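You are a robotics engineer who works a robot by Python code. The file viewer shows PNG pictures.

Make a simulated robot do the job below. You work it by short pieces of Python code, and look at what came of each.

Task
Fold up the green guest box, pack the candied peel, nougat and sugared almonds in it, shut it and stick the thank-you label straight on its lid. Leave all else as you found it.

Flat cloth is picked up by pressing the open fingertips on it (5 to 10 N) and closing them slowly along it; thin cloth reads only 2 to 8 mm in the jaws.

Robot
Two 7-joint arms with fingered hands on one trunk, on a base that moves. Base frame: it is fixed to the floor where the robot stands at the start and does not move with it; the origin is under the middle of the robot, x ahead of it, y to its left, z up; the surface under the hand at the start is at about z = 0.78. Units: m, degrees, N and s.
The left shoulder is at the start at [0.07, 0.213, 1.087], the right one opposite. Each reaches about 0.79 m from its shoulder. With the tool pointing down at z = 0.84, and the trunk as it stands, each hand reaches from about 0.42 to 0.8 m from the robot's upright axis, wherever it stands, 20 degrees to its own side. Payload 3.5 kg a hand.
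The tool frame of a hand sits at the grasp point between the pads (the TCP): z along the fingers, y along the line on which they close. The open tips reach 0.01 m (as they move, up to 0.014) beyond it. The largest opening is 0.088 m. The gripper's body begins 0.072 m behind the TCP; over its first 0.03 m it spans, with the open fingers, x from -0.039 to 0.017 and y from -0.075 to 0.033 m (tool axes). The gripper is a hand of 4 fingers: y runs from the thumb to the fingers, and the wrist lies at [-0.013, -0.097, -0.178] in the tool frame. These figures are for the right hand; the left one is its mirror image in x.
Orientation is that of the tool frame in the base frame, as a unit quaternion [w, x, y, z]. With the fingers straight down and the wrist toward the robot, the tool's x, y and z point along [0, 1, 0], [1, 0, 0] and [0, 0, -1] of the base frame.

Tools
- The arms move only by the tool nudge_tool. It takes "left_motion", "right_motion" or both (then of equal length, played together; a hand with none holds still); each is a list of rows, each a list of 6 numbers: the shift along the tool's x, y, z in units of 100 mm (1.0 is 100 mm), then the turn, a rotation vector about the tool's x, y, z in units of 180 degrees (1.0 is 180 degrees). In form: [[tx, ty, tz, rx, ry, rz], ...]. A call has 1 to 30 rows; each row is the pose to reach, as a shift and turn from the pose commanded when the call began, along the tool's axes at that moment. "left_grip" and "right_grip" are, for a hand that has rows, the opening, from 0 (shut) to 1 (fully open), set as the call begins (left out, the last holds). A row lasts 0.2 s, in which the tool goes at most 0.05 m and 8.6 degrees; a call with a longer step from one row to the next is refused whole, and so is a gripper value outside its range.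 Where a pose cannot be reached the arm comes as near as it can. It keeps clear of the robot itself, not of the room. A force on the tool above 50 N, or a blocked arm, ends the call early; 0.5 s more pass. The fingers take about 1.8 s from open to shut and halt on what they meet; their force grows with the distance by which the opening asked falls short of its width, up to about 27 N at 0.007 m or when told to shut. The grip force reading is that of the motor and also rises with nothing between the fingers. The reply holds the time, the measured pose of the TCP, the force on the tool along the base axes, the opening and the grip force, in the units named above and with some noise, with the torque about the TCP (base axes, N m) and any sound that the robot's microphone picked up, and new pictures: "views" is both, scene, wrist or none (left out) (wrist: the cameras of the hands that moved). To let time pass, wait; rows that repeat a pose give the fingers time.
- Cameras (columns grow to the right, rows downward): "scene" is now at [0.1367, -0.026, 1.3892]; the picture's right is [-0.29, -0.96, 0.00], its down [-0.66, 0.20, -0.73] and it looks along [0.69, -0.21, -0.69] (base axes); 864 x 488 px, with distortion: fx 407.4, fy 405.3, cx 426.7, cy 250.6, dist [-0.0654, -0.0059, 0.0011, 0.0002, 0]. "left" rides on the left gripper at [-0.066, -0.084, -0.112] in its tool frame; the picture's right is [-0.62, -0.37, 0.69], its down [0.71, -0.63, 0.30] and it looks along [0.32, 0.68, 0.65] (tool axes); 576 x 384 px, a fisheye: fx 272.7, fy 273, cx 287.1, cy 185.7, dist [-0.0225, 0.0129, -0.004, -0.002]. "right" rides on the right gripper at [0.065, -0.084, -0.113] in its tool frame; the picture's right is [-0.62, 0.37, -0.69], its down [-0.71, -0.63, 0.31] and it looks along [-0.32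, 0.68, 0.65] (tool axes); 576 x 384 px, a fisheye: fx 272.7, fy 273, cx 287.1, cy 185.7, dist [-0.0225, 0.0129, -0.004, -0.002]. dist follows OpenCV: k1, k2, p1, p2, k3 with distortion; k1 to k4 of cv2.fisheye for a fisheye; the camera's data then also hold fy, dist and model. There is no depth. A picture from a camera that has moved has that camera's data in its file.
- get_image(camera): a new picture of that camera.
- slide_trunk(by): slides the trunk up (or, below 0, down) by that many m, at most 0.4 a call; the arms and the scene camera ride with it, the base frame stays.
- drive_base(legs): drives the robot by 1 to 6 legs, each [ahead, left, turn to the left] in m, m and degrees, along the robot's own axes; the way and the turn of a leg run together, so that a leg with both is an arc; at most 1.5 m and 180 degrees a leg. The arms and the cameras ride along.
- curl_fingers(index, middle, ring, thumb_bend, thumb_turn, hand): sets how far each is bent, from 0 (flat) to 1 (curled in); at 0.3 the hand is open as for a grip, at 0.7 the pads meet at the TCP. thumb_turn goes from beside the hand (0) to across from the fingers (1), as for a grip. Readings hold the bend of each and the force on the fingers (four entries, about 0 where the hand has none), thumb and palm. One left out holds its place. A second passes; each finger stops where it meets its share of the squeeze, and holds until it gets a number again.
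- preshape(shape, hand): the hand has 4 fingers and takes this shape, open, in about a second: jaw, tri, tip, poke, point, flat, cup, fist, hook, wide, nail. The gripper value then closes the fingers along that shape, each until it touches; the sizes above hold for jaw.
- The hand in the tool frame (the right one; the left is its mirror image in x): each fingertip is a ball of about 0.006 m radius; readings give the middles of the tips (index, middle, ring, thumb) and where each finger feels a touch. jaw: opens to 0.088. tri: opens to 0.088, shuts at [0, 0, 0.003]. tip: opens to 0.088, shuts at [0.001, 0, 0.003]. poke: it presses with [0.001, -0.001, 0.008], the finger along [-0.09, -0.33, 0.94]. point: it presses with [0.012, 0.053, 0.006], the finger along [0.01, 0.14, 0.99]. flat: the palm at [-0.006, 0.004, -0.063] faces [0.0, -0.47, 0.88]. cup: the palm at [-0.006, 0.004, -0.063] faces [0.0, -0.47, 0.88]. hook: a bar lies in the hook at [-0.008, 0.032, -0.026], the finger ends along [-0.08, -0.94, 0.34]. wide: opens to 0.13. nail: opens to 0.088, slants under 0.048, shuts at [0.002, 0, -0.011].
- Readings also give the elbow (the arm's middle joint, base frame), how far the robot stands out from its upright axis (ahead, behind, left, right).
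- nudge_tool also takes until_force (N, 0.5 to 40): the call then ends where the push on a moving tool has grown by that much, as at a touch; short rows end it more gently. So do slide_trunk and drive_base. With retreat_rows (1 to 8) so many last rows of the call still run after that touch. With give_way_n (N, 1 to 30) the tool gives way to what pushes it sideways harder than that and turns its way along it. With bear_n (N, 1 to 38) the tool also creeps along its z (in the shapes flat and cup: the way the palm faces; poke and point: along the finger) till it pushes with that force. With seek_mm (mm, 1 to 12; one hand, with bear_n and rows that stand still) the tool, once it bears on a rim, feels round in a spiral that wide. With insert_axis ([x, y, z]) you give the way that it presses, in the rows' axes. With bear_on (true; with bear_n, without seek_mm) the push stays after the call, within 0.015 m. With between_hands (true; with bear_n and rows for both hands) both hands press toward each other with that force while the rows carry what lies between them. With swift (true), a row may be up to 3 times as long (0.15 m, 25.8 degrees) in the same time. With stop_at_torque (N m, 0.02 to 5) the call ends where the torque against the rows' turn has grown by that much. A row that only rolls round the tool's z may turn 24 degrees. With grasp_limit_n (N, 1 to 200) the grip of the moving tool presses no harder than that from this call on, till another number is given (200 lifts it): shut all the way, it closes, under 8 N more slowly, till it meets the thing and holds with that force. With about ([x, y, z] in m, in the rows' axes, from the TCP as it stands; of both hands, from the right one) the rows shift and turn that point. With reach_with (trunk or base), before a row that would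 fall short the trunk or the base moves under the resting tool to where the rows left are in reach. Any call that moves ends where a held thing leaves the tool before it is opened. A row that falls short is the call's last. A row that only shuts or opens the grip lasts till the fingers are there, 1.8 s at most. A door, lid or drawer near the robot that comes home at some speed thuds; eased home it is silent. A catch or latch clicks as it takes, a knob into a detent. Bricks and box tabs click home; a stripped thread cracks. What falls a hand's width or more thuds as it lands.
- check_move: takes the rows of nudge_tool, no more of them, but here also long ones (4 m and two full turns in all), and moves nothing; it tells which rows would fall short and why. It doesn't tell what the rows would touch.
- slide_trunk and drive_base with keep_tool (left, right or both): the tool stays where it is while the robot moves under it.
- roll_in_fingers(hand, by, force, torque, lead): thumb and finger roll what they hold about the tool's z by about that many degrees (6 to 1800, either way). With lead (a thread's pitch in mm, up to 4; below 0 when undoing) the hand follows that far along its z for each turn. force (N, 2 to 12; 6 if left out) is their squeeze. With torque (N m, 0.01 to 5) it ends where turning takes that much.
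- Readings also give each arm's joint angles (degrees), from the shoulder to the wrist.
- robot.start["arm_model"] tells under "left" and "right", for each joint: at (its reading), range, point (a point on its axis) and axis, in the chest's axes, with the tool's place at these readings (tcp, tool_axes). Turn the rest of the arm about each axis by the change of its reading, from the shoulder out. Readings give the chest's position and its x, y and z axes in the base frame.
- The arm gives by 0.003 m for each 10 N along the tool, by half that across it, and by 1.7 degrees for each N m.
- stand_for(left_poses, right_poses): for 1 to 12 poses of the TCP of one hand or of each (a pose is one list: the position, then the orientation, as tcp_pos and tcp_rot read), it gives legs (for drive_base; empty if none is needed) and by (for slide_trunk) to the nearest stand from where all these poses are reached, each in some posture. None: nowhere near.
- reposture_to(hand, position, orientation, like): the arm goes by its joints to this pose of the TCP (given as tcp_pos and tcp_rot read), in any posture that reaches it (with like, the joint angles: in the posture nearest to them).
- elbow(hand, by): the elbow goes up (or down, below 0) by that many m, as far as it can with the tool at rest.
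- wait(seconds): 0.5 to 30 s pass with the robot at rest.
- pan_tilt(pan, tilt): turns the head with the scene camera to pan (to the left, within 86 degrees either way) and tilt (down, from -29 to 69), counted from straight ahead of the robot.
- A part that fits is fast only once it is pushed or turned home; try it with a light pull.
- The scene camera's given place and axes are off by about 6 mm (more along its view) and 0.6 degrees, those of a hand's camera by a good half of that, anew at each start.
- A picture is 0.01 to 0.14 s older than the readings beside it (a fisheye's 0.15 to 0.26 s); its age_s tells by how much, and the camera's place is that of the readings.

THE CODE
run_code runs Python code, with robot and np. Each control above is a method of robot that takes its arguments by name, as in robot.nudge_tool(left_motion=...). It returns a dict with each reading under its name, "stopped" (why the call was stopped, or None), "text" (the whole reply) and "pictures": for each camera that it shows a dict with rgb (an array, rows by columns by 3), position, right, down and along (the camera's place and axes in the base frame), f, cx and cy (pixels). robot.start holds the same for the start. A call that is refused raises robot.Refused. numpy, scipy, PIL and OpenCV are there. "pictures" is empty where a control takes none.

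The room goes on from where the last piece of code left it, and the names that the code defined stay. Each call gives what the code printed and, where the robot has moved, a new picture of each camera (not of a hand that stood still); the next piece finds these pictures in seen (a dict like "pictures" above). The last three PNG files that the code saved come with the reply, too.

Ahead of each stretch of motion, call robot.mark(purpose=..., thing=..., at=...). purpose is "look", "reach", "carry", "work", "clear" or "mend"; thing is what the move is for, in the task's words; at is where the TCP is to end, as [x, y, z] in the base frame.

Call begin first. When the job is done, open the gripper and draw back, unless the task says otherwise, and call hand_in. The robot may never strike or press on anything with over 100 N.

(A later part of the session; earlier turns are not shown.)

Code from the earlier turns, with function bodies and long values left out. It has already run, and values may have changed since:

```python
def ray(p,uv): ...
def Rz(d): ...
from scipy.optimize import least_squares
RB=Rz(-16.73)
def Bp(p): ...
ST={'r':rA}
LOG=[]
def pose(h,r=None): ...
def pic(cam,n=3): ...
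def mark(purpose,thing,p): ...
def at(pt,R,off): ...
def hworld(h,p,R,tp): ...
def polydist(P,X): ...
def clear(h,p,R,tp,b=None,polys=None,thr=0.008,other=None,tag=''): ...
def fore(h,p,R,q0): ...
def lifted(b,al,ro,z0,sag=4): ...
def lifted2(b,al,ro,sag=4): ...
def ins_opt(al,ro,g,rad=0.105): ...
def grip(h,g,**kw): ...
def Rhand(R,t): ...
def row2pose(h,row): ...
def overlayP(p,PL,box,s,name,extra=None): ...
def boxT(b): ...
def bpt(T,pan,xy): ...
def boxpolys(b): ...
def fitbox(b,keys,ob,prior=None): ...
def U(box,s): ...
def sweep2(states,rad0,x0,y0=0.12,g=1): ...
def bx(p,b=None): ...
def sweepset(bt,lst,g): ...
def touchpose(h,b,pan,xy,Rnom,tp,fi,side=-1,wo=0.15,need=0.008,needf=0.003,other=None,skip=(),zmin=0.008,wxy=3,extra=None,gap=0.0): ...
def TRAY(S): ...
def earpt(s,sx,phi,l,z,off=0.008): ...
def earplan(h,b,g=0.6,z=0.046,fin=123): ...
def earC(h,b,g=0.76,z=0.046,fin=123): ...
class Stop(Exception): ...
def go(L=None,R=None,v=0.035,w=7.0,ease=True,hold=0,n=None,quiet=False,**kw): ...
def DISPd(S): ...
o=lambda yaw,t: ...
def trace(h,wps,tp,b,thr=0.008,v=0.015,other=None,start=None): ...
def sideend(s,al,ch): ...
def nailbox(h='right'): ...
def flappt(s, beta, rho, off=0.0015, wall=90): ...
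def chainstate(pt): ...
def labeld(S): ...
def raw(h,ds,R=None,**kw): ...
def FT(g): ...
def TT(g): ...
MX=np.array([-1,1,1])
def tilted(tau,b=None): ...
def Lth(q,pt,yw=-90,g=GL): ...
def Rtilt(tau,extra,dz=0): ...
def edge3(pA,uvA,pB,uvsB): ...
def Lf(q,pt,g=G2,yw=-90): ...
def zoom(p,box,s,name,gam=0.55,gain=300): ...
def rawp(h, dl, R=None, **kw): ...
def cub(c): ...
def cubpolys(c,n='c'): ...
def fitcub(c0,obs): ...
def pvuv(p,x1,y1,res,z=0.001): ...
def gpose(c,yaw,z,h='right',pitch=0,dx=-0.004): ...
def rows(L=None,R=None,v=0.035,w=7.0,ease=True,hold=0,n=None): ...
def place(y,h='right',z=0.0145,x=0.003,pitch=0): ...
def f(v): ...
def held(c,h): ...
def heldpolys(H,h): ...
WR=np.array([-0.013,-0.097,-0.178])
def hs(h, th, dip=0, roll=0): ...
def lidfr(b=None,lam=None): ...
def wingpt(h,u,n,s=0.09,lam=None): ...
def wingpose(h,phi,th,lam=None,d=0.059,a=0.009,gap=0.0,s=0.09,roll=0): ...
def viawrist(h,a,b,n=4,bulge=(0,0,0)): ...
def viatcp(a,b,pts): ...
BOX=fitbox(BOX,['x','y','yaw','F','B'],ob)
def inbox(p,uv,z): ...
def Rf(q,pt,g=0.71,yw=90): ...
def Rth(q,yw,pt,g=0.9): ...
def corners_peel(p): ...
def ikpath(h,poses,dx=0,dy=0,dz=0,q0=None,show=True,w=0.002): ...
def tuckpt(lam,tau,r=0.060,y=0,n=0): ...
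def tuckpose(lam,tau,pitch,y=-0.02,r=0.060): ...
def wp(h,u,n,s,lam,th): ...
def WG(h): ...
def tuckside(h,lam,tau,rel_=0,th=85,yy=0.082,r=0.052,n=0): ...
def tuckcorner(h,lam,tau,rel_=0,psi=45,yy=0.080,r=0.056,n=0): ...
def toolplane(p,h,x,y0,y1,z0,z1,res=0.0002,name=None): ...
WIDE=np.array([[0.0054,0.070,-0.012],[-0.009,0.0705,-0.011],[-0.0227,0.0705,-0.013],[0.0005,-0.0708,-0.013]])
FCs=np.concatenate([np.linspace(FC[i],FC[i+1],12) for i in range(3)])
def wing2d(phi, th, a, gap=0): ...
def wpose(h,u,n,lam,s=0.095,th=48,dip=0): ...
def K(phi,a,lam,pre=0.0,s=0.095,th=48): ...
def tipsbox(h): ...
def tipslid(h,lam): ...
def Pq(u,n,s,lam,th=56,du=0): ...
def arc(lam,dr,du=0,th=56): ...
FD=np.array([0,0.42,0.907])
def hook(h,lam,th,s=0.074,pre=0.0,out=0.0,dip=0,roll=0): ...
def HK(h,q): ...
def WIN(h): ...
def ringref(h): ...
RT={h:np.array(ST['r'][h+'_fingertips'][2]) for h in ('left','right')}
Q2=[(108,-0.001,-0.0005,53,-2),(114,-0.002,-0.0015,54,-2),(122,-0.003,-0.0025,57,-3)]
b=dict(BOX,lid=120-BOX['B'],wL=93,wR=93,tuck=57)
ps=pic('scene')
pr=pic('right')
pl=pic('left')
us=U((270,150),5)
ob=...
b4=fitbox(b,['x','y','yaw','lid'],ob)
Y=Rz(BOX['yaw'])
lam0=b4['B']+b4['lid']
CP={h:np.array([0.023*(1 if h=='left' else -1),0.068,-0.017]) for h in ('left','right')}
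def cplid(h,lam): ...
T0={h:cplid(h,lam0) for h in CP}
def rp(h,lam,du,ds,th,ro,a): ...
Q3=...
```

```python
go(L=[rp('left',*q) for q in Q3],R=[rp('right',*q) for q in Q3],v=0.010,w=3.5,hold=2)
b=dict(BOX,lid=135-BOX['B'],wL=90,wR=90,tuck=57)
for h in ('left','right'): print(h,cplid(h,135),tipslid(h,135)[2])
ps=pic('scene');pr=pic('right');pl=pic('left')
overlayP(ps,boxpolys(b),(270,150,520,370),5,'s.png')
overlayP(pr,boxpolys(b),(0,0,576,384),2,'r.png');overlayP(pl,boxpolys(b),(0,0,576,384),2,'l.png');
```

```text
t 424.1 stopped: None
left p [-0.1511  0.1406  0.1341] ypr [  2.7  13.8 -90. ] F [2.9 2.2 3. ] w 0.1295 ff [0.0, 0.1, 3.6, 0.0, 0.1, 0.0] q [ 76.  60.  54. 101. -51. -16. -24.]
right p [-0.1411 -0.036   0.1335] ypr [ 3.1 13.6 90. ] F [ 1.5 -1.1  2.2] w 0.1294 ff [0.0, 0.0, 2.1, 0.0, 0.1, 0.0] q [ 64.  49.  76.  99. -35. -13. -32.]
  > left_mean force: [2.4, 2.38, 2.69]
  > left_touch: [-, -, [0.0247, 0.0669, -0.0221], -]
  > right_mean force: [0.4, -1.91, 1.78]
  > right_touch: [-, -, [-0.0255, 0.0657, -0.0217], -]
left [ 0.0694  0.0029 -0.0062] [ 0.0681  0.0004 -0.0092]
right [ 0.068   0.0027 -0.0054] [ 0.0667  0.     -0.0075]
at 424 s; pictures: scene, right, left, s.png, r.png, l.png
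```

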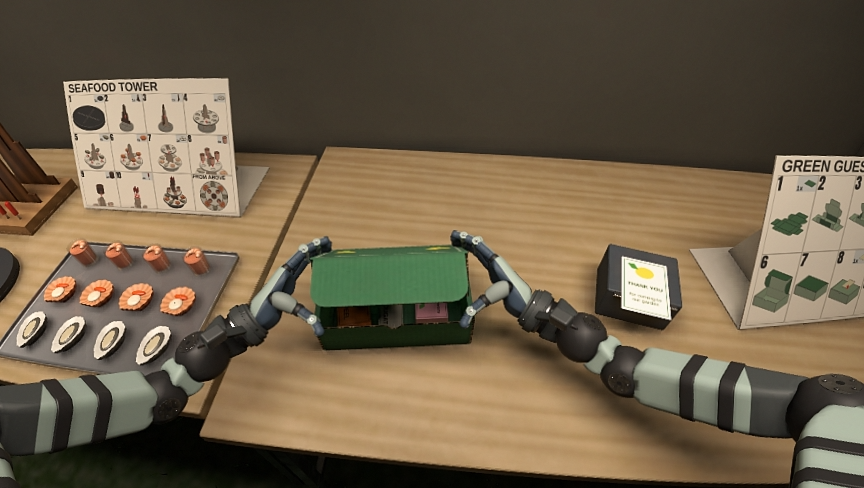

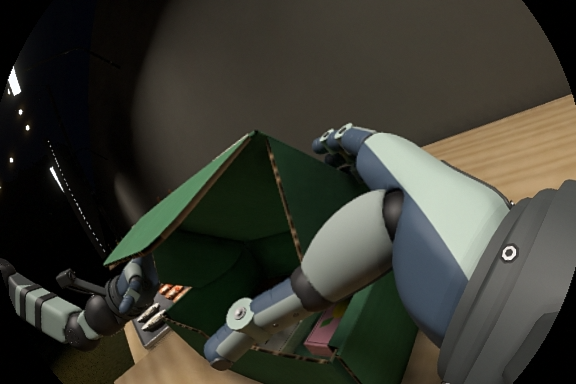

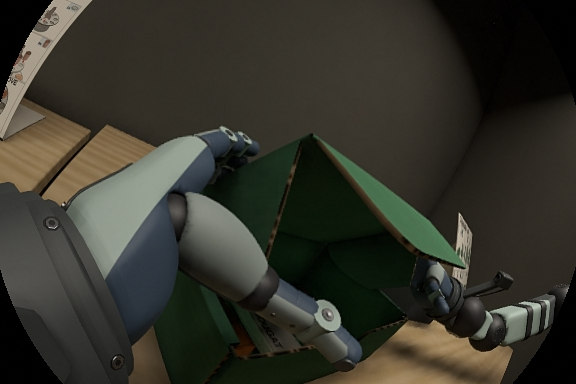

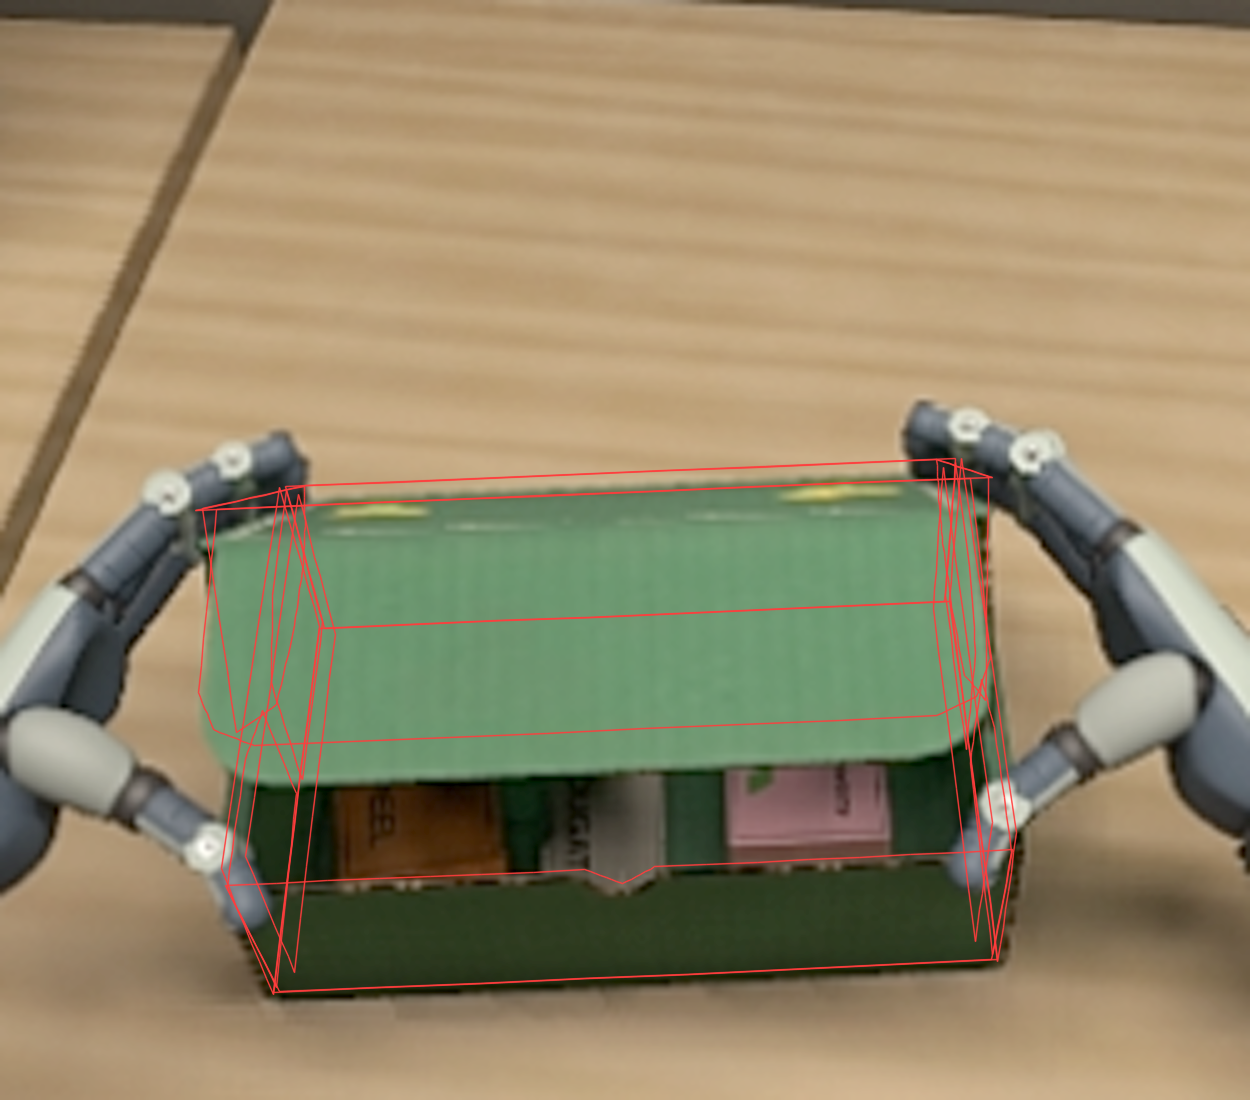

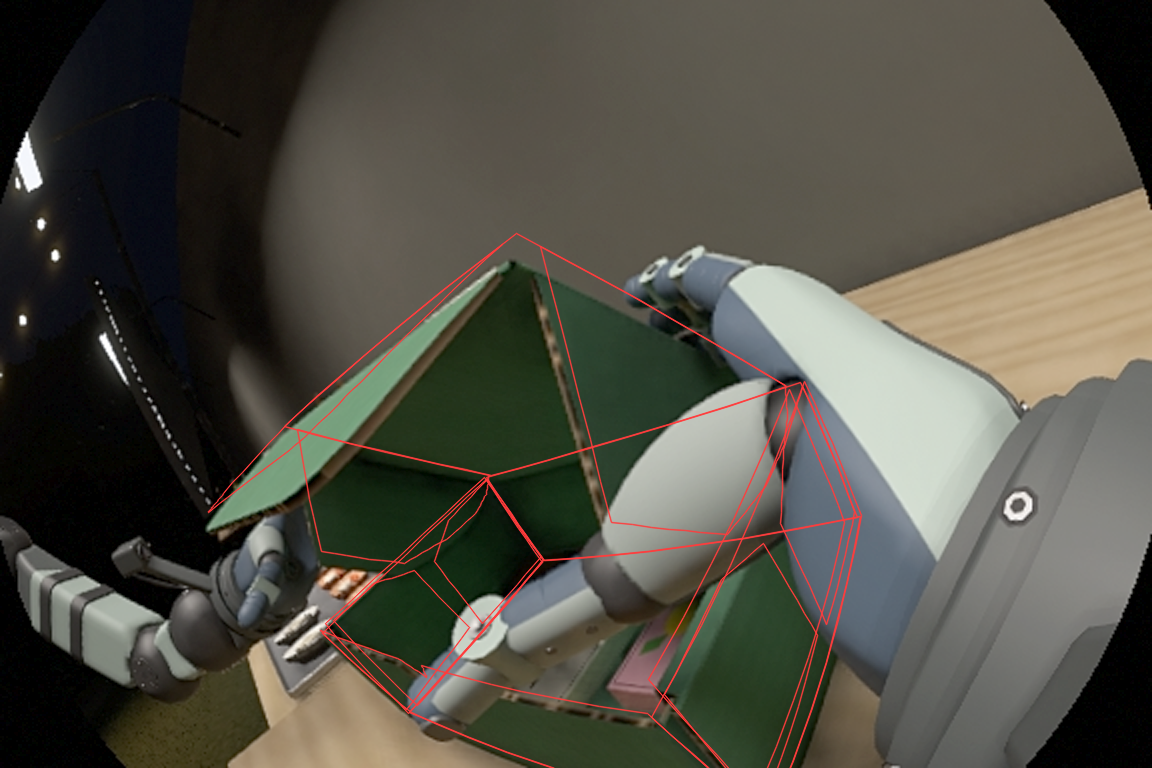

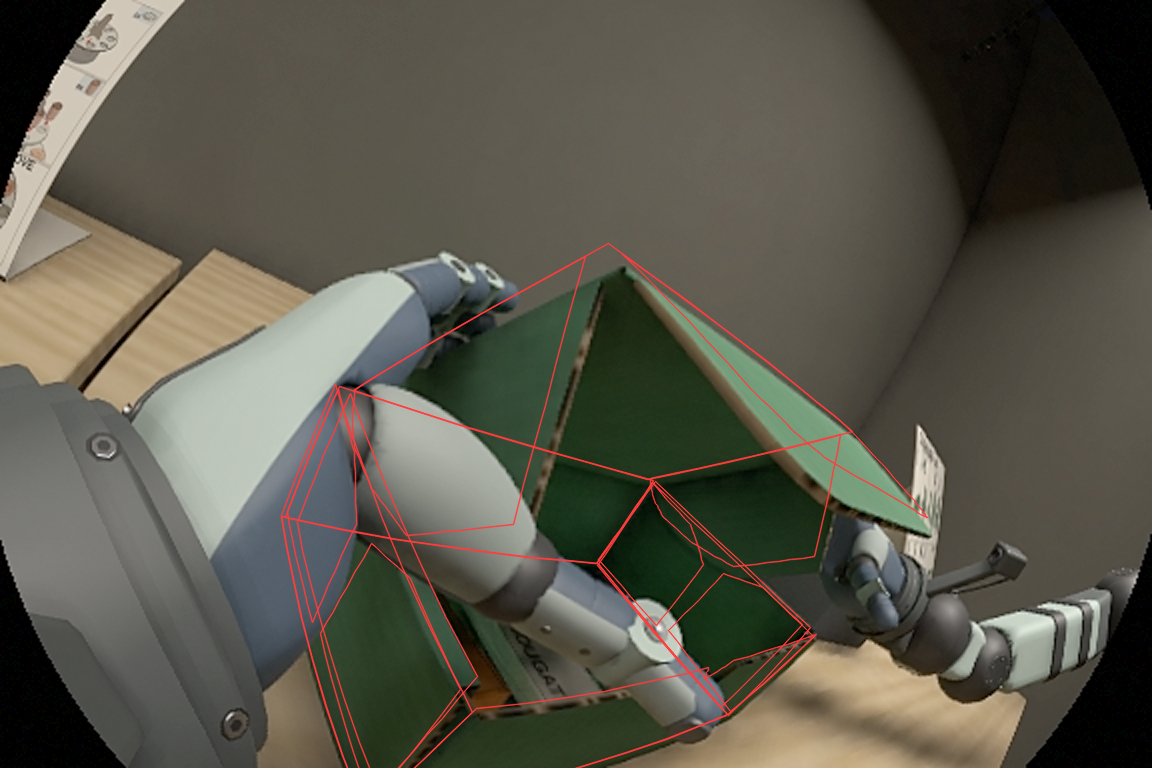

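```python
us=U((270,150),5);ur=U((0,0),2)
pr=pic('right',5);pl=pic('left',5);ps=pic('scene',5)
zoom(pr,(90,110,430,384),3,'r.png',gam=0.55,gain=310);zoom(pl,(140,110,480,384),3,'l.png',gam=0.55,gain=310)
obS=[(ps,'lid',(0.306,0.111),us(200,541)),(ps,'lid',(0.306,-0.111),us(990,512)),(ps,'base',(-0.078,0.121),us(270,996)),(ps,'base',(-0.078,-0.121),us(1001,962))]
obR=[(pr,'lid',(0.306,-0.111),ur(512,262)),(pr,'wR',(0.298,-0.111),ur(533,278)),(pr,'F',(-0.156,-0.118),ur(652,722)),(pr,'F',(-0.156,0.118),ur(326,630))]
obL=[(pl,'lid',(0.306,0.111),ur(625,268)),(pl,'wL',(0.298,0.111),ur(602,283)),(pl,'F',(-0.156,0.118),ur(475,716)),(pl,'F',(-0.156,-0.118),ur(812,638))]
b0=dict(b,lid=50)
for ob,keys in ((obS,['x','y','yaw','lid']),(obR,['x','z','lid']),(obL,['x','z','lid']),(obS+obR+obL,['x','y','yaw','lid','F'])): b4=fitbox(b0,keys,ob)
```

```text
{'x': -0.1023, 'y': 0.0546, 'yaw': 2.7196, 'lid': 49.2957} res [0.6 0.7 0.4 0.1]
{'x': -0.104, 'z': -0.0011, 'lid': 48.7483} res [1.2 2.8 3.3 4. ]
{'x': -0.1065, 'z': 0.0027, 'lid': 49.454} res [1.4 2.2 6.9 6. ]
{'x': -0.1054, 'y': 0.0538, 'yaw': 2.7881, 'lid': 48.7047, 'F': 86.2196} res [1.  1.4 1.4 1.8 1.9 3.3 3.5 4.1 4.6 4.4 3.8 3.4]
at 424 s; pictures: r.png, l.png
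```

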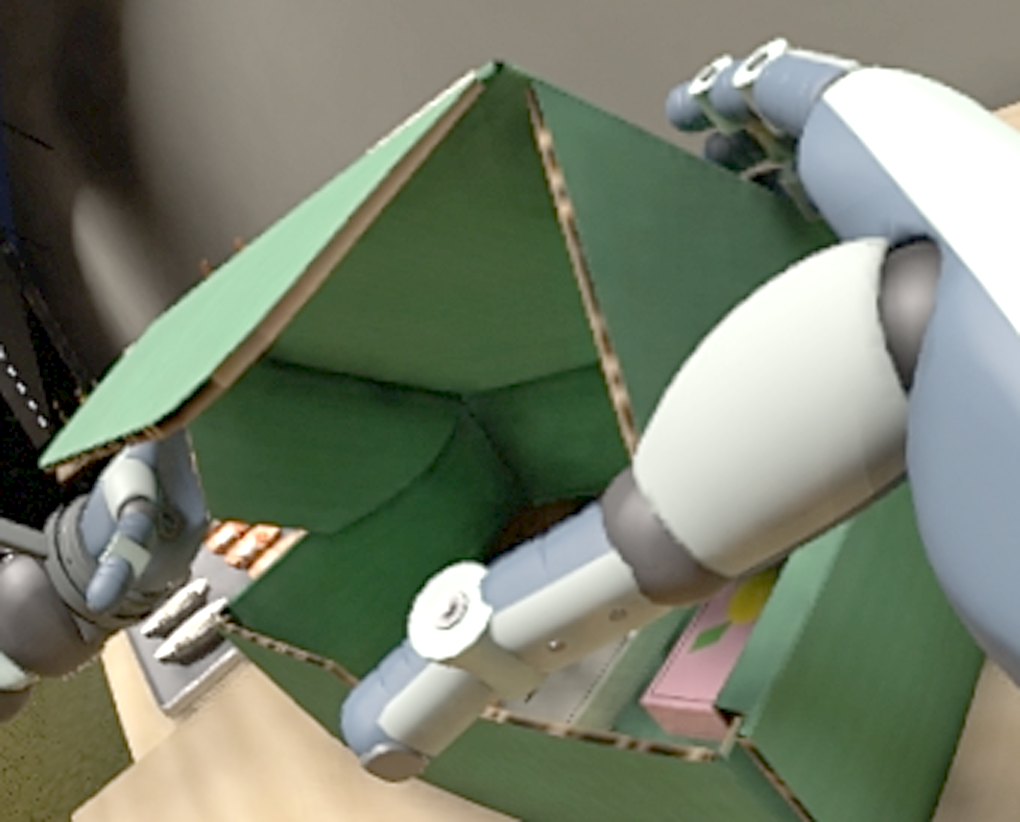

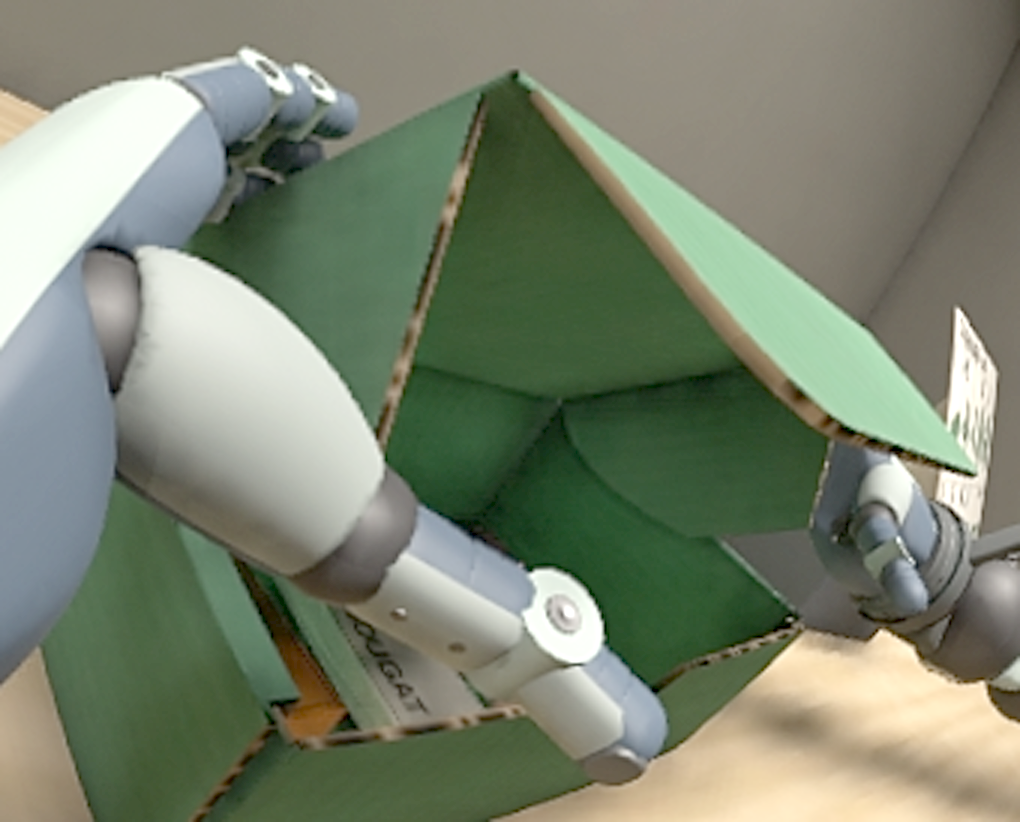

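```python
def intool(p,h,uv,x):
    pp,RR=pose(h);o=RR.T@(Bp(p['position'])-pp);d=RR.T@RB.T@ray(p,uv)[0];return o+d*(x-o[0])/d[0]
for nm,uv,x in (('tip',(437,703),0.0),('IP',(480,627),0.0085),('MP',(622,580),0.002),('base',(785,428),0.0)):
    print(nm,intool(pr,'right',ur(*uv),x).round(4))
for nm,uv,x in (('tip',(696,705),0.0),('IP',(655,628),-0.0085),('MP',(520,577),-0.002),('base',(352,432),0.0)):
    print(nm,intool(pl,'left',ur(*uv),x).round(4))
print([ (l['right_grip_width'],l['right_fingertips']) for l in LOG[-20:] if l['right_shape']=='jaw'][:3])
```

```text
tip [ 0.     -0.0704 -0.0142]
IP [ 0.0085 -0.0559 -0.0288]
MP [ 0.002  -0.0421 -0.0506]
base [ 0.     -0.013  -0.0744]
tip [ 0.     -0.0715 -0.0097]
IP [-0.0085 -0.0558 -0.0233]
MP [-0.002  -0.0407 -0.0453]
base [ 0.     -0.012  -0.0731]
[(0.0779, [[0.0051, 0.0453, 0.0024], [-0.0091, 0.0442, 0.0035], [-0.0225, 0.0462, 0.0007], [-0.0008, -0.0468, 0.0017]]), (0.0779, [[0.0051, 0.0453, 0.0024], [-0.0091, 0.0442, 0.0035], [-0.0225, 0.0462, 0.0007], [-0.0008, -0.0468, 0.0017]]), (0.0522, [[0.0057, 0.0324, 0.0032], [-0.0087, 0.0317, 0.0034], [-0.0228, 0.0331, 0.0014], [0.0001, -0.0326, 0.0014]])]
at 424 s; pictures: none, as the robot has not moved
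```

```python
BOX.update(x=-0.1043,y=0.0543,yaw=2.75,F=85);Y=Rz(BOX['yaw'])
def rot2(P,piv,a):
    c,s=np.cos(a),np.sin(a);d=P-piv;return piv+np.c_[d[:,0]*c-d[:,1]*s,d[:,0]*s+d[:,1]*c]
TC=np.array([[-0.0708,-0.013,0.0068],[-0.056,-0.026,0.0075],[-0.041,-0.048,0.009],[-0.024,-0.064,0.014]])
TCs=np.concatenate([np.linspace(TC[i],TC[i+1],8) for i in range(3)])
def widetips(g):
    yy=0.0055+0.065*g;zf=np.interp(yy,[0.006,0.032,0.045,0.05,0.06,0.0705],[0.003,0.0034,0.0032,0.002,-0.0035,-0.0115])
    return np.array([[0.005,yy,zf-0.0005],[-0.009,yy,zf+0.0005],[-0.0227,yy+0.0003,zf-0.002],[0,-yy-0.0003,zf-0.0015]])
def digit(tip,thumb):
    P=TCs if thumb else FCs;piv=np.array([-0.0125,-0.072]) if thumb else np.array([0.020,-0.066])
    a0=P[0,:2]-piv;a1=np.array(tip[1:])-piv;a=np.arctan2(a1[1],a1[0])-np.arctan2(a0[1],a0[0])
    Q=piv+(rot2(P[:,:2],piv,a)-piv)*np.linalg.norm(a1)/np.linalg.norm(a0)
    return np.c_[np.full(len(P),tip[0]),Q,P[:,2]]
def ddist(h,p,R,tp,i,poly):
    D=digit(tp[i],i==3)
    if h=='left': D[:,0]*=-1
    Wd=p+D[:,:3]@R.T;d=polydist(poly,Wd)-D[:,3]-0.001;k=d.argmin();return d[k],Wd[k]
def mtips(h):
    t=np.array(ST['r'][h+'_fingertips'],float);return t*(MX if h=='left' else 1)
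def state(lam,tau): return dict(BOX,lid=lam-BOX['B'],tuck=tau,wL=90,wR=90)
def sr(X,lam,tau):
    q=Y.T@(X-bx([0,0,0]));H,es,en=lidfr(lam=lam);_,et,nt=lidfr(lam=lam+tau);return (q-H)@es,(q-H-0.15*es)@et,q[1]
P_=boxpolys(state(138.3,57))
for h in ('left','right'):
    print(h,[round(ddist(h,*pose(h),mtips(h),i,P_['lid'])[0],4) for i in range(3)],np.round(sr(ddist(h,*pose(h),mtips(h),2,P_['lid'])[1],138.3,57),4))
def solve(h,lam,tau,s,r,th,yt,dip=8,g=None,roll=None,gap=0,pen=0.002,tp=None):
    sg=1 if h=='left' else -1;P=boxpolys(state(lam,tau))
    def mk(v):
        gg=v[3] if g is None else g;ro=v[2]*100 if roll is None else roll;t=widetips(gg) if tp is None else tp
        R=hs(h,th,dip,ro);return at(bx([v[0],sg*yt,v[1]]),R,t[2]*(MX if h=='left' else 1))+(t,gg,ro)
    def f(v):
        p,R,t,gg,ro=mk(v);ds=[ddist(h,p,R,t,i,P['lid']) for i in range(3)];d,X=min(ds,key=lambda a:a[0])
        q=p+R@(t[2]*(MX if h=='left' else 1));out=[d+pen,sr(q,lam,tau)[0]-s]
        if roll is None: out.append(ddist(h,p,R,t,3,P['tuck'])[0]-gap)
        if g is None: out.append(sr(p+R@t[3],lam,tau)[1]-r)
        return np.r_[out,(v-v0)*1e-5]*1000
    H,es,en=lidfr(lam=lam);c=H+s*es-0.008*en;tq=tuckpt(lam,tau,r,0,-0.014-gap)
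    v0=np.array([c[0],c[2],(np.degrees(np.arctan2(tq[2]-c[2],c[0]-tq[0]))-11)/100,0.8]);so=least_squares(f,v0,diff_step=1e-3,x_scale=[.01,.01,.1,.1])
    p,R,t,gg,ro=mk(so.x);return (p,R),gg,ro,t,np.abs(so.fun).max()
for args,kw in (((141,57,0.070,0.06,98,0.10),dict(g=1,roll=-4,dip=3)),((145,57,0.071,0.06,101,0.098),dict(g=1,roll=6,dip=6)),((146,57,0.072,0.06,101,0.070),dict(g=1,roll=6)),
   ((147,57,0.072,0.057,101,0.068),{}),((148,70,0.072,0.055,101,0.068),{}),((148,85,0.072,0.053,101,0.068),{}),((149,99,0.072,0.050,101,0.068),{}),((156,99,0.072,0.046,101,0.068),{})):
    w_,gg,ro,t,e=solve('right',*args,**kw);q=Y.T@(w_[0]+w_[1]@t[3]-bx([0,0,0]))
    print(args[:2],'g %.3f roll %.1f err %.2f'%(gg,ro,e),'thumb',q.round(4),'dT %.4f'%ddist('right',*w_,t,3,boxpolys(state(*args[:2]))['tuck'])[0],'wrist',(w_[0]+w_[1]@WR).round(3))
    clear('right',*w_,t,state(*args[:2]),thr=0.018)
```

```text
left [np.float64(0.0062), np.float64(-0.0005), np.float64(-0.0071)] [ 0.0688 -0.0455  0.1115]
right [np.float64(0.0069), np.float64(-0.0005), np.float64(-0.0064)] [ 0.067  -0.0469 -0.112 ]
(141, 57) g 1.000 roll -4.0 err 0.00 thumb [-0.1124 -0.1187  0.1445] dT 0.0148 wrist [-0.205 -0.237  0.138]
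 right rngT-wR 1, rngT-lid 1, rng-wR 9, rng-lid 9, midT-lid 11, midT-wR 11, mid-wR 15, mid-lid 15, thbT-tuck 16
(145, 57) g 1.000 roll 6.0 err 0.00 thumb [-0.1127 -0.1201  0.1647] dT 0.0191 wrist [-0.199 -0.238  0.172]
 right rngT-lid -0, rngT-wR -0, rng-lid 8, rng-wR 8, midT-lid 11, midT-wR 12, mid-lid 16, mid-wR 16
(146, 57) g 1.000 roll 6.0 err 0.00 thumb [-0.112  -0.0908  0.168 ] dT 0.0095 wrist [-0.199 -0.208  0.181]
 right rng-lid 3, rng-wR 3, rngT-lid 4, palm-wR 9, palm-lid 9, mid-lid 15, mid-wR 15, midT-lid 15
(147, 57) g 0.930 roll 0.9 err 0.00 thumb [-0.1064 -0.0893  0.1544] dT -0.0000 wrist [-0.196 -0.211  0.166]
 right rng-lid 3, rng-wR 3, rngT-lid 4, thbT-tuck 7, thb-tuck 9, palm-wR 10, palm-lid 10, midT-lid 15, mid-lid 15
(148, 70) g 0.894 roll -4.5 err 0.00 thumb [-0.1041 -0.0904  0.1415] dT -0.0000 wrist [-0.194 -0.214  0.15 ]
 right rng-lid 3, rng-wR 3, rngT-lid 4, thbT-tuck 9, thb-tuck 10, palm-lid 12, palm-wR 12, midT-lid 14, mid-wR 15
(148, 85) g 0.839 roll -9.3 err 0.00 thumb [-0.098  -0.0905  0.131 ] dT -0.0000 wrist [-0.19  -0.218  0.136]
 right rngT-lid 3, rng-lid 4, rng-wR 4, thbT-tuck 11, thb-tuck 11, midT-lid 12, palm-lid 14, palm-wR 14, mid-lid 15
(149, 99) g 0.770 roll -14.2 err 0.00 thumb [-0.0906 -0.09    0.1205] dT 0.0000 wrist [-0.184 -0.22   0.122]
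 right rngT-lid 2, rng-wR 4, rng-lid 4, midT-lid 10, thb-tuck 11, thbT-tuck 12, mid-wR 15, mid-lid 15, palm-lid 16
(156, 99) g 0.759 roll -19.3 err 0.00 thumb [-0.0932 -0.0909  0.1036] dT 0.0000 wrist [-0.185 -0.222  0.102]
 right rngT-lid 2, rng-lid 4, rng-wR 4, midT-lid 11, thb-tuck 11, thbT-tuck 12, mid-wR 15, mid-lid 15, palm-wR 17
at 424 s; pictures: none, as the robot has not moved
```

```python
HH=('left','right')
def S2(*a,**k): return {h:solve(h,*a,**k) for h in HH}
KA=[S2(139,57,0.068,0.06,96,0.104,g=1,roll=-6,dip=2,pen=0.006),S2(143,57,0.070,0.06,98,0.102,g=1,roll=4,dip=4,pen=0.0055),S2(145.5,57,0.071,0.06,96,0.083,g=1,roll=4,dip=5,pen=0.005)]
for k,lam in zip(KA,(139,143,145.5)):
    w_,gg,ro,t,e=k['right'];print(lam,w_[0],'dT %.4f'%ddist('right',*w_,t,3,boxpolys(state(lam,57))['tuck'])[0],(Y.T@(w_[0]+w_[1]@t[3]-bx([0,0,0]))).round(4))
print(pose('right')[0])
mark('work','tuck flap and lid of the green guest box',KA[-1]['right'][0][0])
go(L=[k['left'][0] for k in KA],R=[k['right'][0] for k in KA],v=0.008,w=3.5,hold=2)
def look(b,sbox=(270,150,520,370)):
    global ps,pr,pl
    ps=pic('scene');pr=pic('right');pl=pic('left')
    overlayP(ps,boxpolys(b),sbox,5,'s.png');overlayP(pr,boxpolys(b),(60,80,430,384),3,'r.png');overlayP(pl,boxpolys(b),(140,80,510,384),3,'l.png')
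look(state(145.5,57))
```

```text
139 [-0.1439 -0.0454  0.1435] dT 0.0243 [-0.113  -0.1182  0.1365]
143 [-0.1455 -0.0442  0.1529] dT 0.0141 [-0.1141 -0.1187  0.1588]
145.5 [-0.1468 -0.0223  0.1543] dT 0.0053 [-0.115  -0.0943  0.1603]
[-0.1411 -0.036   0.1335]
t 427.0 stopped: None
left p [-0.1533  0.1261  0.1527] ypr [ -2.8  -4.1 -84.9] F [1.2 3.  2.9] w 0.1295 ff [0.0, 0.0, 3.3, 0.0, 0.0, 0.1] q [ 93.  65.  51. 109. -26. -14. -12.]
right p [-0.1463 -0.0205  0.1541] ypr [ 8.7 -4.1 85.1] F [ 0.3 -2.3  1.3] w 0.1294 ff [0.0, 0.0, 1.6, 0.0, 0.0, 0.1] q [ 78.  52.  74. 107. -14.  -7. -15.]
  > left_mean force: [2.3, 2.07, 2.09]
  > left_touch: [-, -, [0.028, 0.0593, -0.034], -]
  > right_mean force: [-0.06, -2.05, 0.77]
  > right_touch: [-, -, [-0.0277, 0.053, -0.0439], -]
at 427 s; pictures: scene, right, left, s.png, r.png, l.png
```

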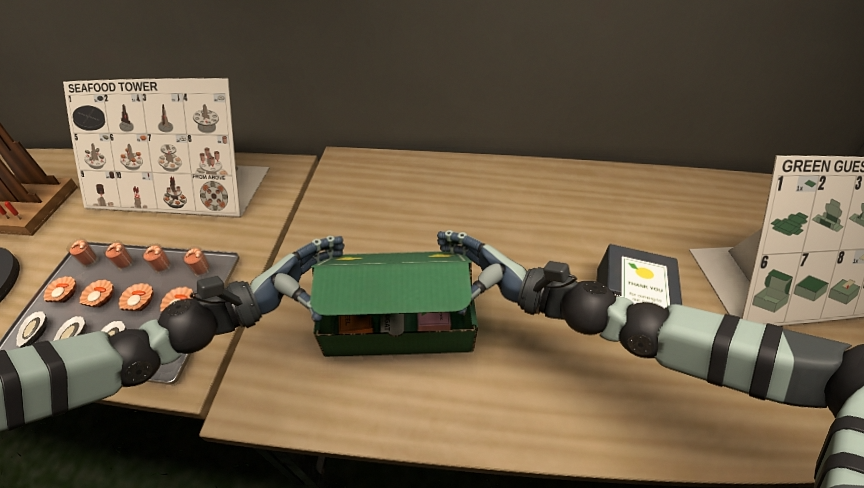

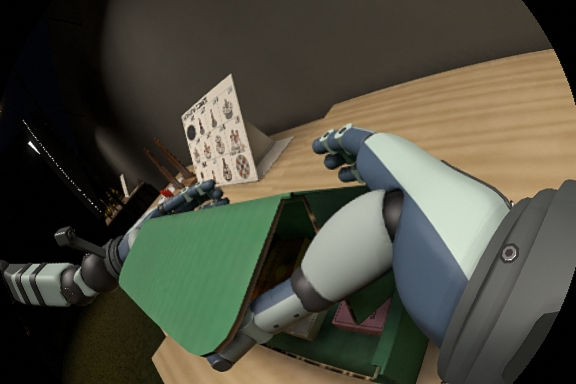

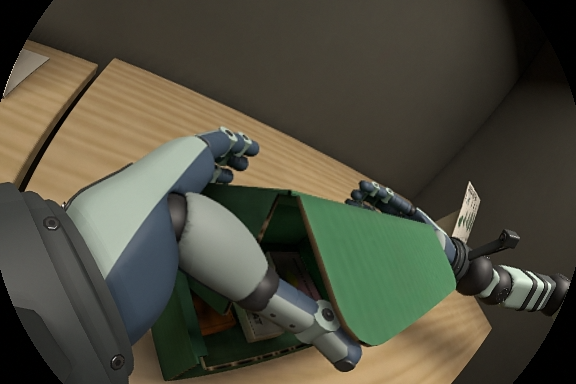

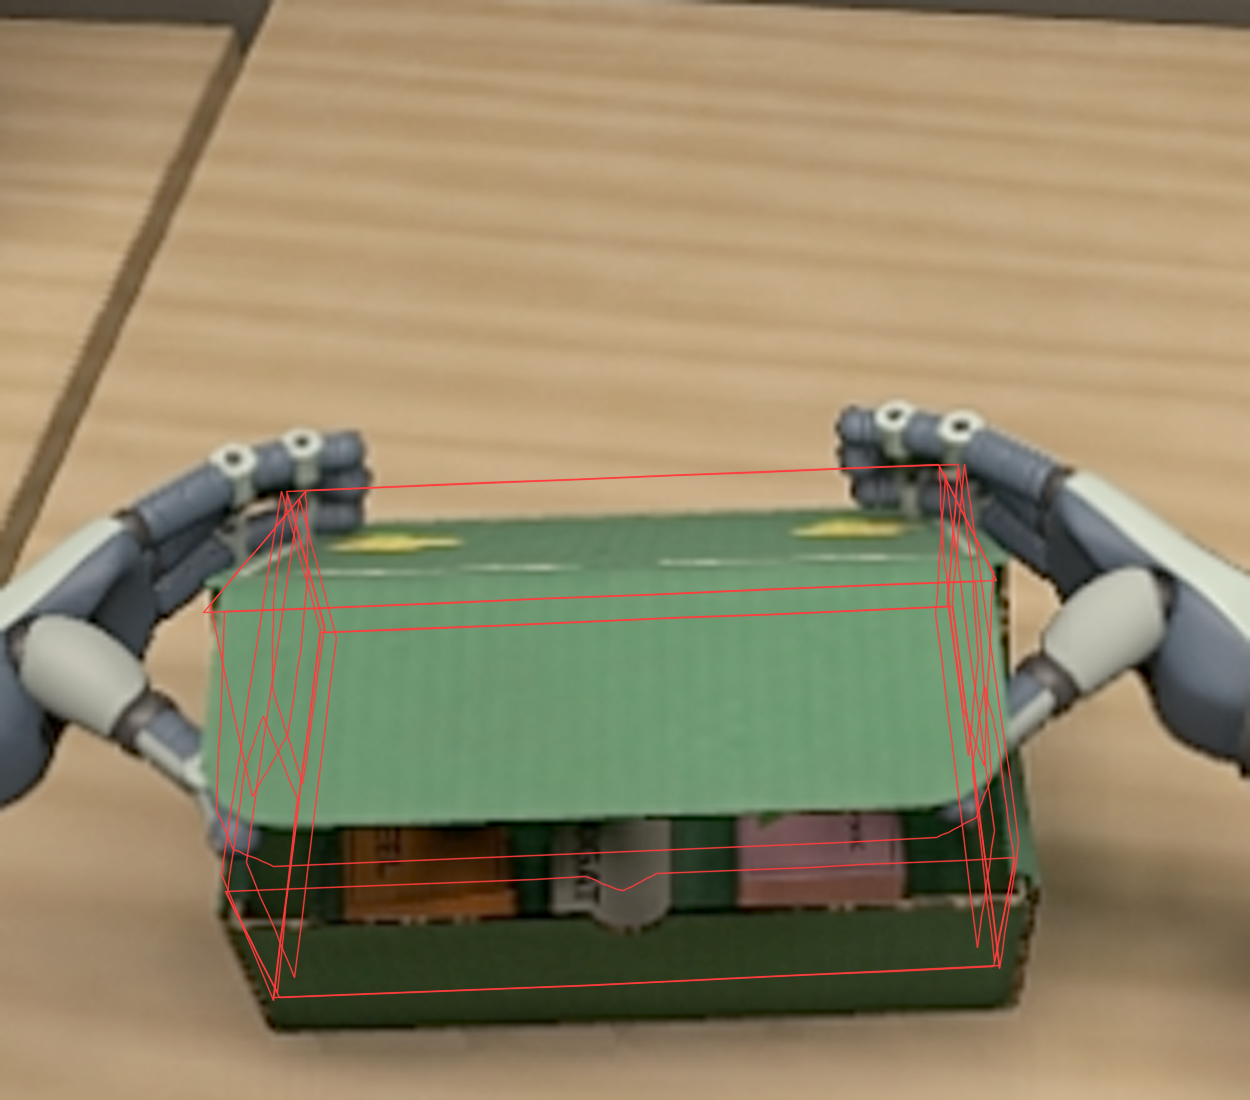

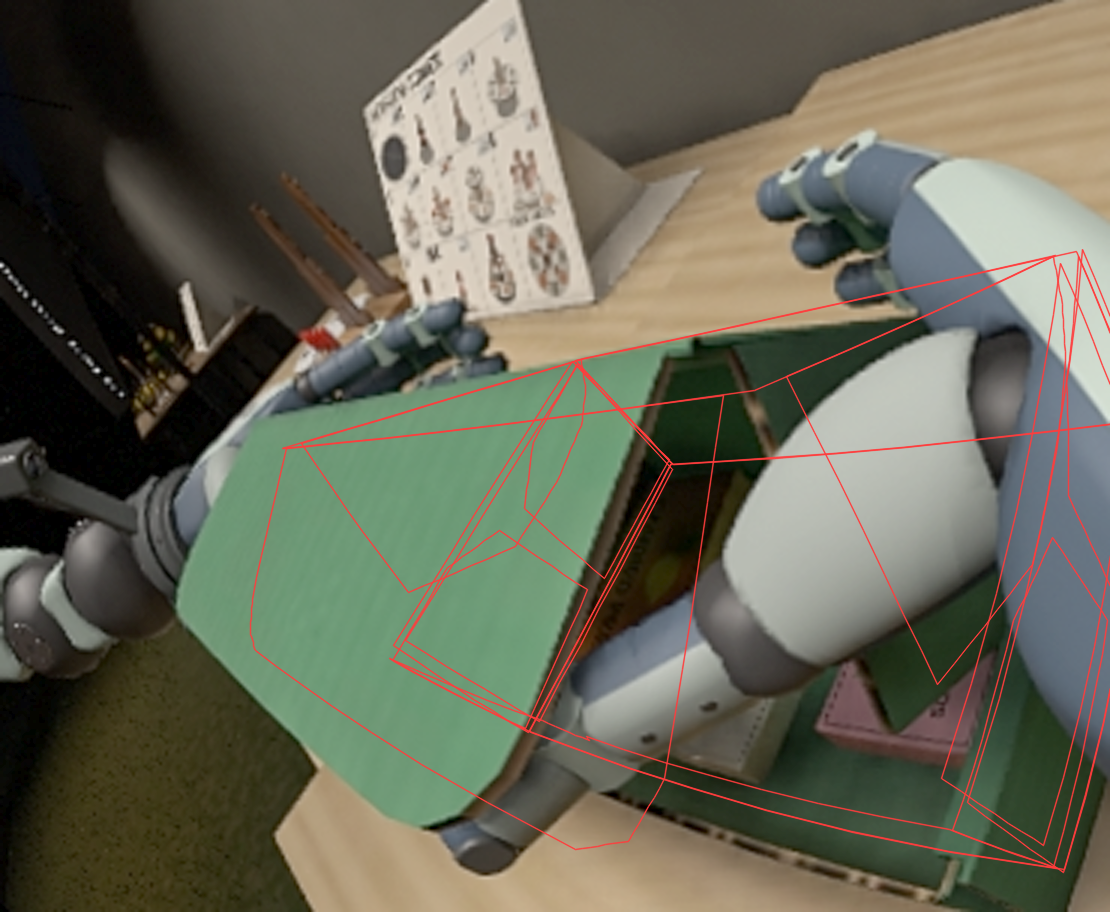

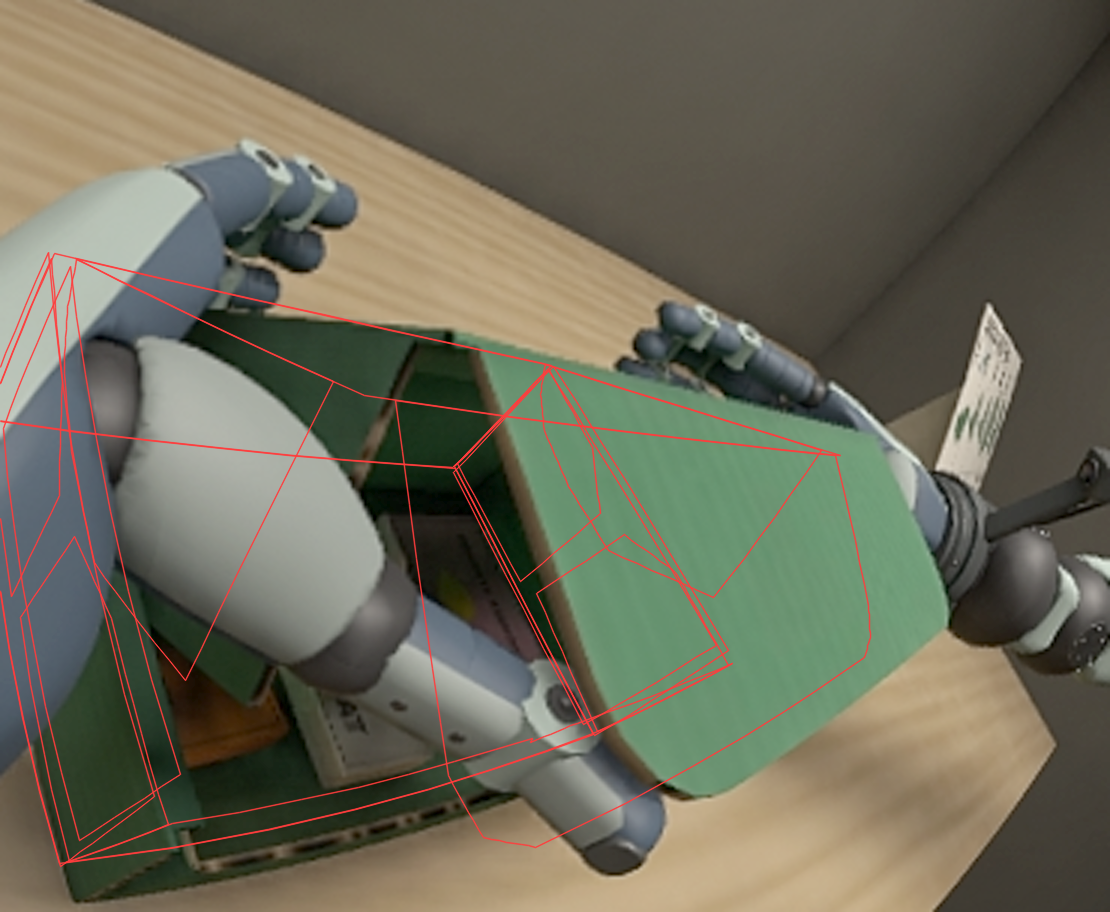

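```python
us=U((270,150),5);uR=U((60,80),3);uL=U((140,80),3)
obS=[(ps,'lid',(0.306,0.111),us(207,580)),(ps,'lid',(0.306,-0.111),us(1007,560)),(ps,'base',(-0.078,0.121),us(270,1031)),(ps,'base',(-0.078,-0.121),us(1016,1006))]
obR=[(pr,'lid',(0.306,-0.111),uR(692,346)),(pr,'wR',(0.298,-0.111),uR(731,350)),(pr,'wR',(0.274,-0.179),uR(895,731)),(pr,'F',(-0.156,-0.118),uR(948,900)),(pr,'lid',(0.306,0.111),uR(258,424))]
obL=[(pl,'lid',(0.306,0.111),uL(452,335)),(pl,'wL',(0.298,0.111),uL(420,338)),(pl,'wL',(0.274,0.179),uL(258,703)),(pl,'F',(-0.156,0.118),uL(195,870)),(pl,'lid',(0.306,-0.111),uL(872,436))]
b0=state(139,57)
for ob,keys in ((obS,['x','y','yaw','lid']),(obR,['x','y','z','lid']),(obL,['x','y','z','lid']),(obS+obR+obL,['x','y','yaw','lid','F'])): b4=fitbox(b0,keys,ob)
obT=[(pr,'tuck',(0.362,-0.105),uR(507,787)),(pr,'tuck',(0.378,-0.089),uR(395,822)),(pl,'tuck',(0.378,0.089),uL(722,793)),(pl,'tuck',(0.362,0.105),uL(615,745)),(ps,'tuck',(0.378,0.089),us(280,825))]
b4=fitbox(b4,['tuck'],obT)
for h in HH:
    p,R=pose(h);print(h,ST['r'][h+'_touch'])
```

```text
{'x': -0.1167, 'y': 0.0504, 'yaw': 1.8291, 'lid': 49.734} res [1.  0.9 0.6 0.5]
{'x': -0.1192, 'y': 0.0508, 'z': 0.0021, 'lid': 50.4235} res [1.2 2.8 4.3 5.8 5.2]
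{'x': -0.1159, 'y': 0.0489, 'z': 0.0016, 'lid': 49.9986} res [2.4 2.  3.4 7.2 1.2]
{'x': -0.1206, 'y': 0.0491, 'yaw': 1.7271, 'lid': 48.8311, 'F': 88.2083} res [1.  2.  1.9 2.5 0.3 3.2 2.1 3.5 2.6 1.9 2.  0.6 2.7 4.1]
{'tuck': 52.144} res [5.7 6.8 6.2 4.4 4.7]
left [None, None, [0.028, 0.0593, -0.034], None]
right [None, None, [-0.0277, 0.053, -0.0439], None]
at 427 s; pictures: none, as the robot has not moved
```

```python
BOX.update(x=-0.1175,y=0.050,yaw=1.8,F=85);Y=Rz(BOX['yaw']);lam0=139.3
def contact(h,i=2):
    p,R=pose(h);c=np.array(ST['r'][h+'_touch'][i]);return c,p+R@c
def lidco(X,lam):
    H,es,en=lidfr(lam=lam);q=Y.T@(X-bx([0,0,0]))-H;return np.array([q@es,q@en,abs(q[1])-0.111])
C0={};T0={};PEN={}
for h in HH:
    C0[h],X=contact(h);T0[h]=lidco(X,lam0);PEN[h]=ddist(h,*pose(h),mtips(h),2,boxpolys(state(lam0,55))['lid'])[0];print(h,T0[h].round(4),round(PEN[h],4))
def about(h,lam,th,dip,ro,ds=0,tp=None):
    s,n,u=T0[h];tp=mtips(h) if tp is None else tp;R=hs(h,th,dip,ro);P=boxpolys(state(lam,55))['lid']
    w_=at(bx(wingpt(h,u,n,s+ds,lam)),R,C0[h])
    for _ in range(3):
        d=min(ddist(h,*w_,tp,i,P)[0] for i in range(3));w_=(w_[0]+Y@lidfr(lam=lam)[2]*(d-PEN[h]),R)
    return w_
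def info(h,w_,lam,tau,tp=None):
    tp=mtips(h) if tp is None else tp;P=boxpolys(state(lam,tau));d,X=ddist(h,*w_,tp,3,P['tuck']);q=Y.T@(w_[0]+w_[1]@(tp[3]*(MX if h=='left' else 1))-bx([0,0,0]))
    _,et,nt=lidfr(lam=lam+tau);side=(Y.T@(X-bx([0,0,0]))-tuckpt(lam,tau,0))@nt
    dl,Xl=ddist(h,*w_,tp,2,P['lid'])
    print(h[0],lam,tau,'thumb',q.round(4),'dT %.4f'%d,'r,y',np.round(sr(X,lam,tau)[1:],4),'inside' if side>0 else 'outside','ring',lidco(Xl,lam).round(3),'wrist',(w_[0]+w_[1]@(WR*(MX if h=='left' else 1))).round(3))
QB=[(141,102,4,2,-0.0005),(144,109,3,3,-0.001),(147,110,3,10,-0.0015),(147.5,105,4,13,-0.0015),(147.5,97,5,13,-0.0015)]
for q in QB:
    for h in HH: info(h,about(h,*q),q[0],55)
ikpath('left',[about('left',*q) for q in QB]);ikpath('right',[about('right',*q) for q in QB])
```

```text
left [ 0.0668  0.0012 -0.0021] -0.0063
right [ 0.0697 -0.0002 -0.0018] -0.0065
l 141 55 thumb [-0.1063  0.1133  0.1528] dT 0.0054 r,y [0.0714 0.1133] inside ring [ 0.07  -0.003  0.001] wrist [-0.223  0.327  0.152]
r 141 55 thumb [-0.1027 -0.1026  0.155 ] dT -0.0056 r,y [ 0.0673 -0.1026] inside ring [ 0.073 -0.003  0.001] wrist [-0.203 -0.223  0.154]
l 144 55 thumb [-0.106   0.1295  0.152 ] dT 0.0176 r,y [0.0649 0.1295] outside ring [ 0.068 -0.003 -0.001] wrist [-0.203  0.342  0.149]
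r 144 55 thumb [-0.104  -0.1184  0.1541] dT 0.0068 r,y [ 0.0599 -0.1194] outside ring [ 0.072 -0.003  0.002] wrist [-0.184 -0.235  0.15 ]
l 147 55 thumb [-0.1026  0.1293  0.164 ] dT 0.0236 r,y [0.0457 0.1313] outside ring [ 0.067 -0.003 -0.001] wrist [-0.198  0.341  0.164]
r 147 55 thumb [-0.1012 -0.1181  0.1649] dT 0.0149 r,y [ 0.0349 -0.1243] outside ring [ 0.071 -0.003  0.001] wrist [-0.18  -0.235  0.165]
l 147.5 55 thumb [-0.1019  0.1163  0.1695] dT 0.0181 r,y [0.0311 0.1252] outside ring [ 0.066 -0.003 -0.001] wrist [-0.212  0.33   0.174]
r 147.5 55 thumb [-0.0995 -0.1056  0.1699] dT 0.0111 r,y [ 0.0264 -0.117 ] outside ring [ 0.071 -0.003  0.001] wrist [-0.193 -0.225  0.174]
l 147.5 55 thumb [-0.1017  0.0981  0.1692] dT 0.0097 r,y [0.0301 0.1123] outside ring [ 0.067 -0.003  0.001] wrist [-0.235  0.312  0.176]
r 147.5 55 thumb [-0.0978 -0.0881  0.1695] dT 0.0044 r,y [ 0.0199 -0.1109] outside ring [ 0.072 -0.003  0.001] wrist [-0.215 -0.208  0.176]
l [-0.159  0.134  0.149] [ 91  63  51 102 -29 -26 -11] err 0.0 0.0 elbow [-0.43  0.47  0.3 ] sw 0.412
l [-0.163  0.143  0.147] [ 90  61  52  95 -30 -36  -7] err 0.0 0.0 elbow [-0.42  0.46  0.3 ] sw 0.435
l [-0.161  0.142  0.151] [ 94  61  51  96 -23 -37  -2] err 0.0 0.0 elbow [-0.42  0.46  0.31] sw 0.434
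l [-0.158  0.135  0.152] [ 97  63  50 102 -19 -28  -2] err 0.0 0.0 elbow [-0.43  0.47  0.32] sw 0.415
l [-0.154  0.127  0.152] [ 98  64  50 109 -18 -15  -3] err 0.0 0.0 elbow [-0.44  0.47  0.32] sw 0.389
r [-0.151 -0.026  0.151] [ 77  52  74 102 -16 -16 -16] err 0.0 0.0 elbow [-0.39 -0.43  0.26] sw 0.414
r [-0.156 -0.034  0.149] [ 77  51  74  97 -14 -27 -14] err 0.0 0.0 elbow [-0.38 -0.42  0.26] sw 0.433
r [-0.155 -0.034  0.151] [ 80  51  74  97  -9 -27  -8] err 0.0 0.0 elbow [-0.38 -0.42  0.27] sw 0.432
r [-0.151 -0.027  0.152] [ 82  52  74 102  -6 -18  -6] err 0.0 0.0 elbow [-0.38 -0.43  0.28] sw 0.416
r [-0.146 -0.019  0.152] [ 81  52  74 108  -7  -5  -6] err 0.0 0.0 elbow [-0.39 -0.43  0.28] sw 0.394
at 427 s; pictures: none, as the robot has not moved
```

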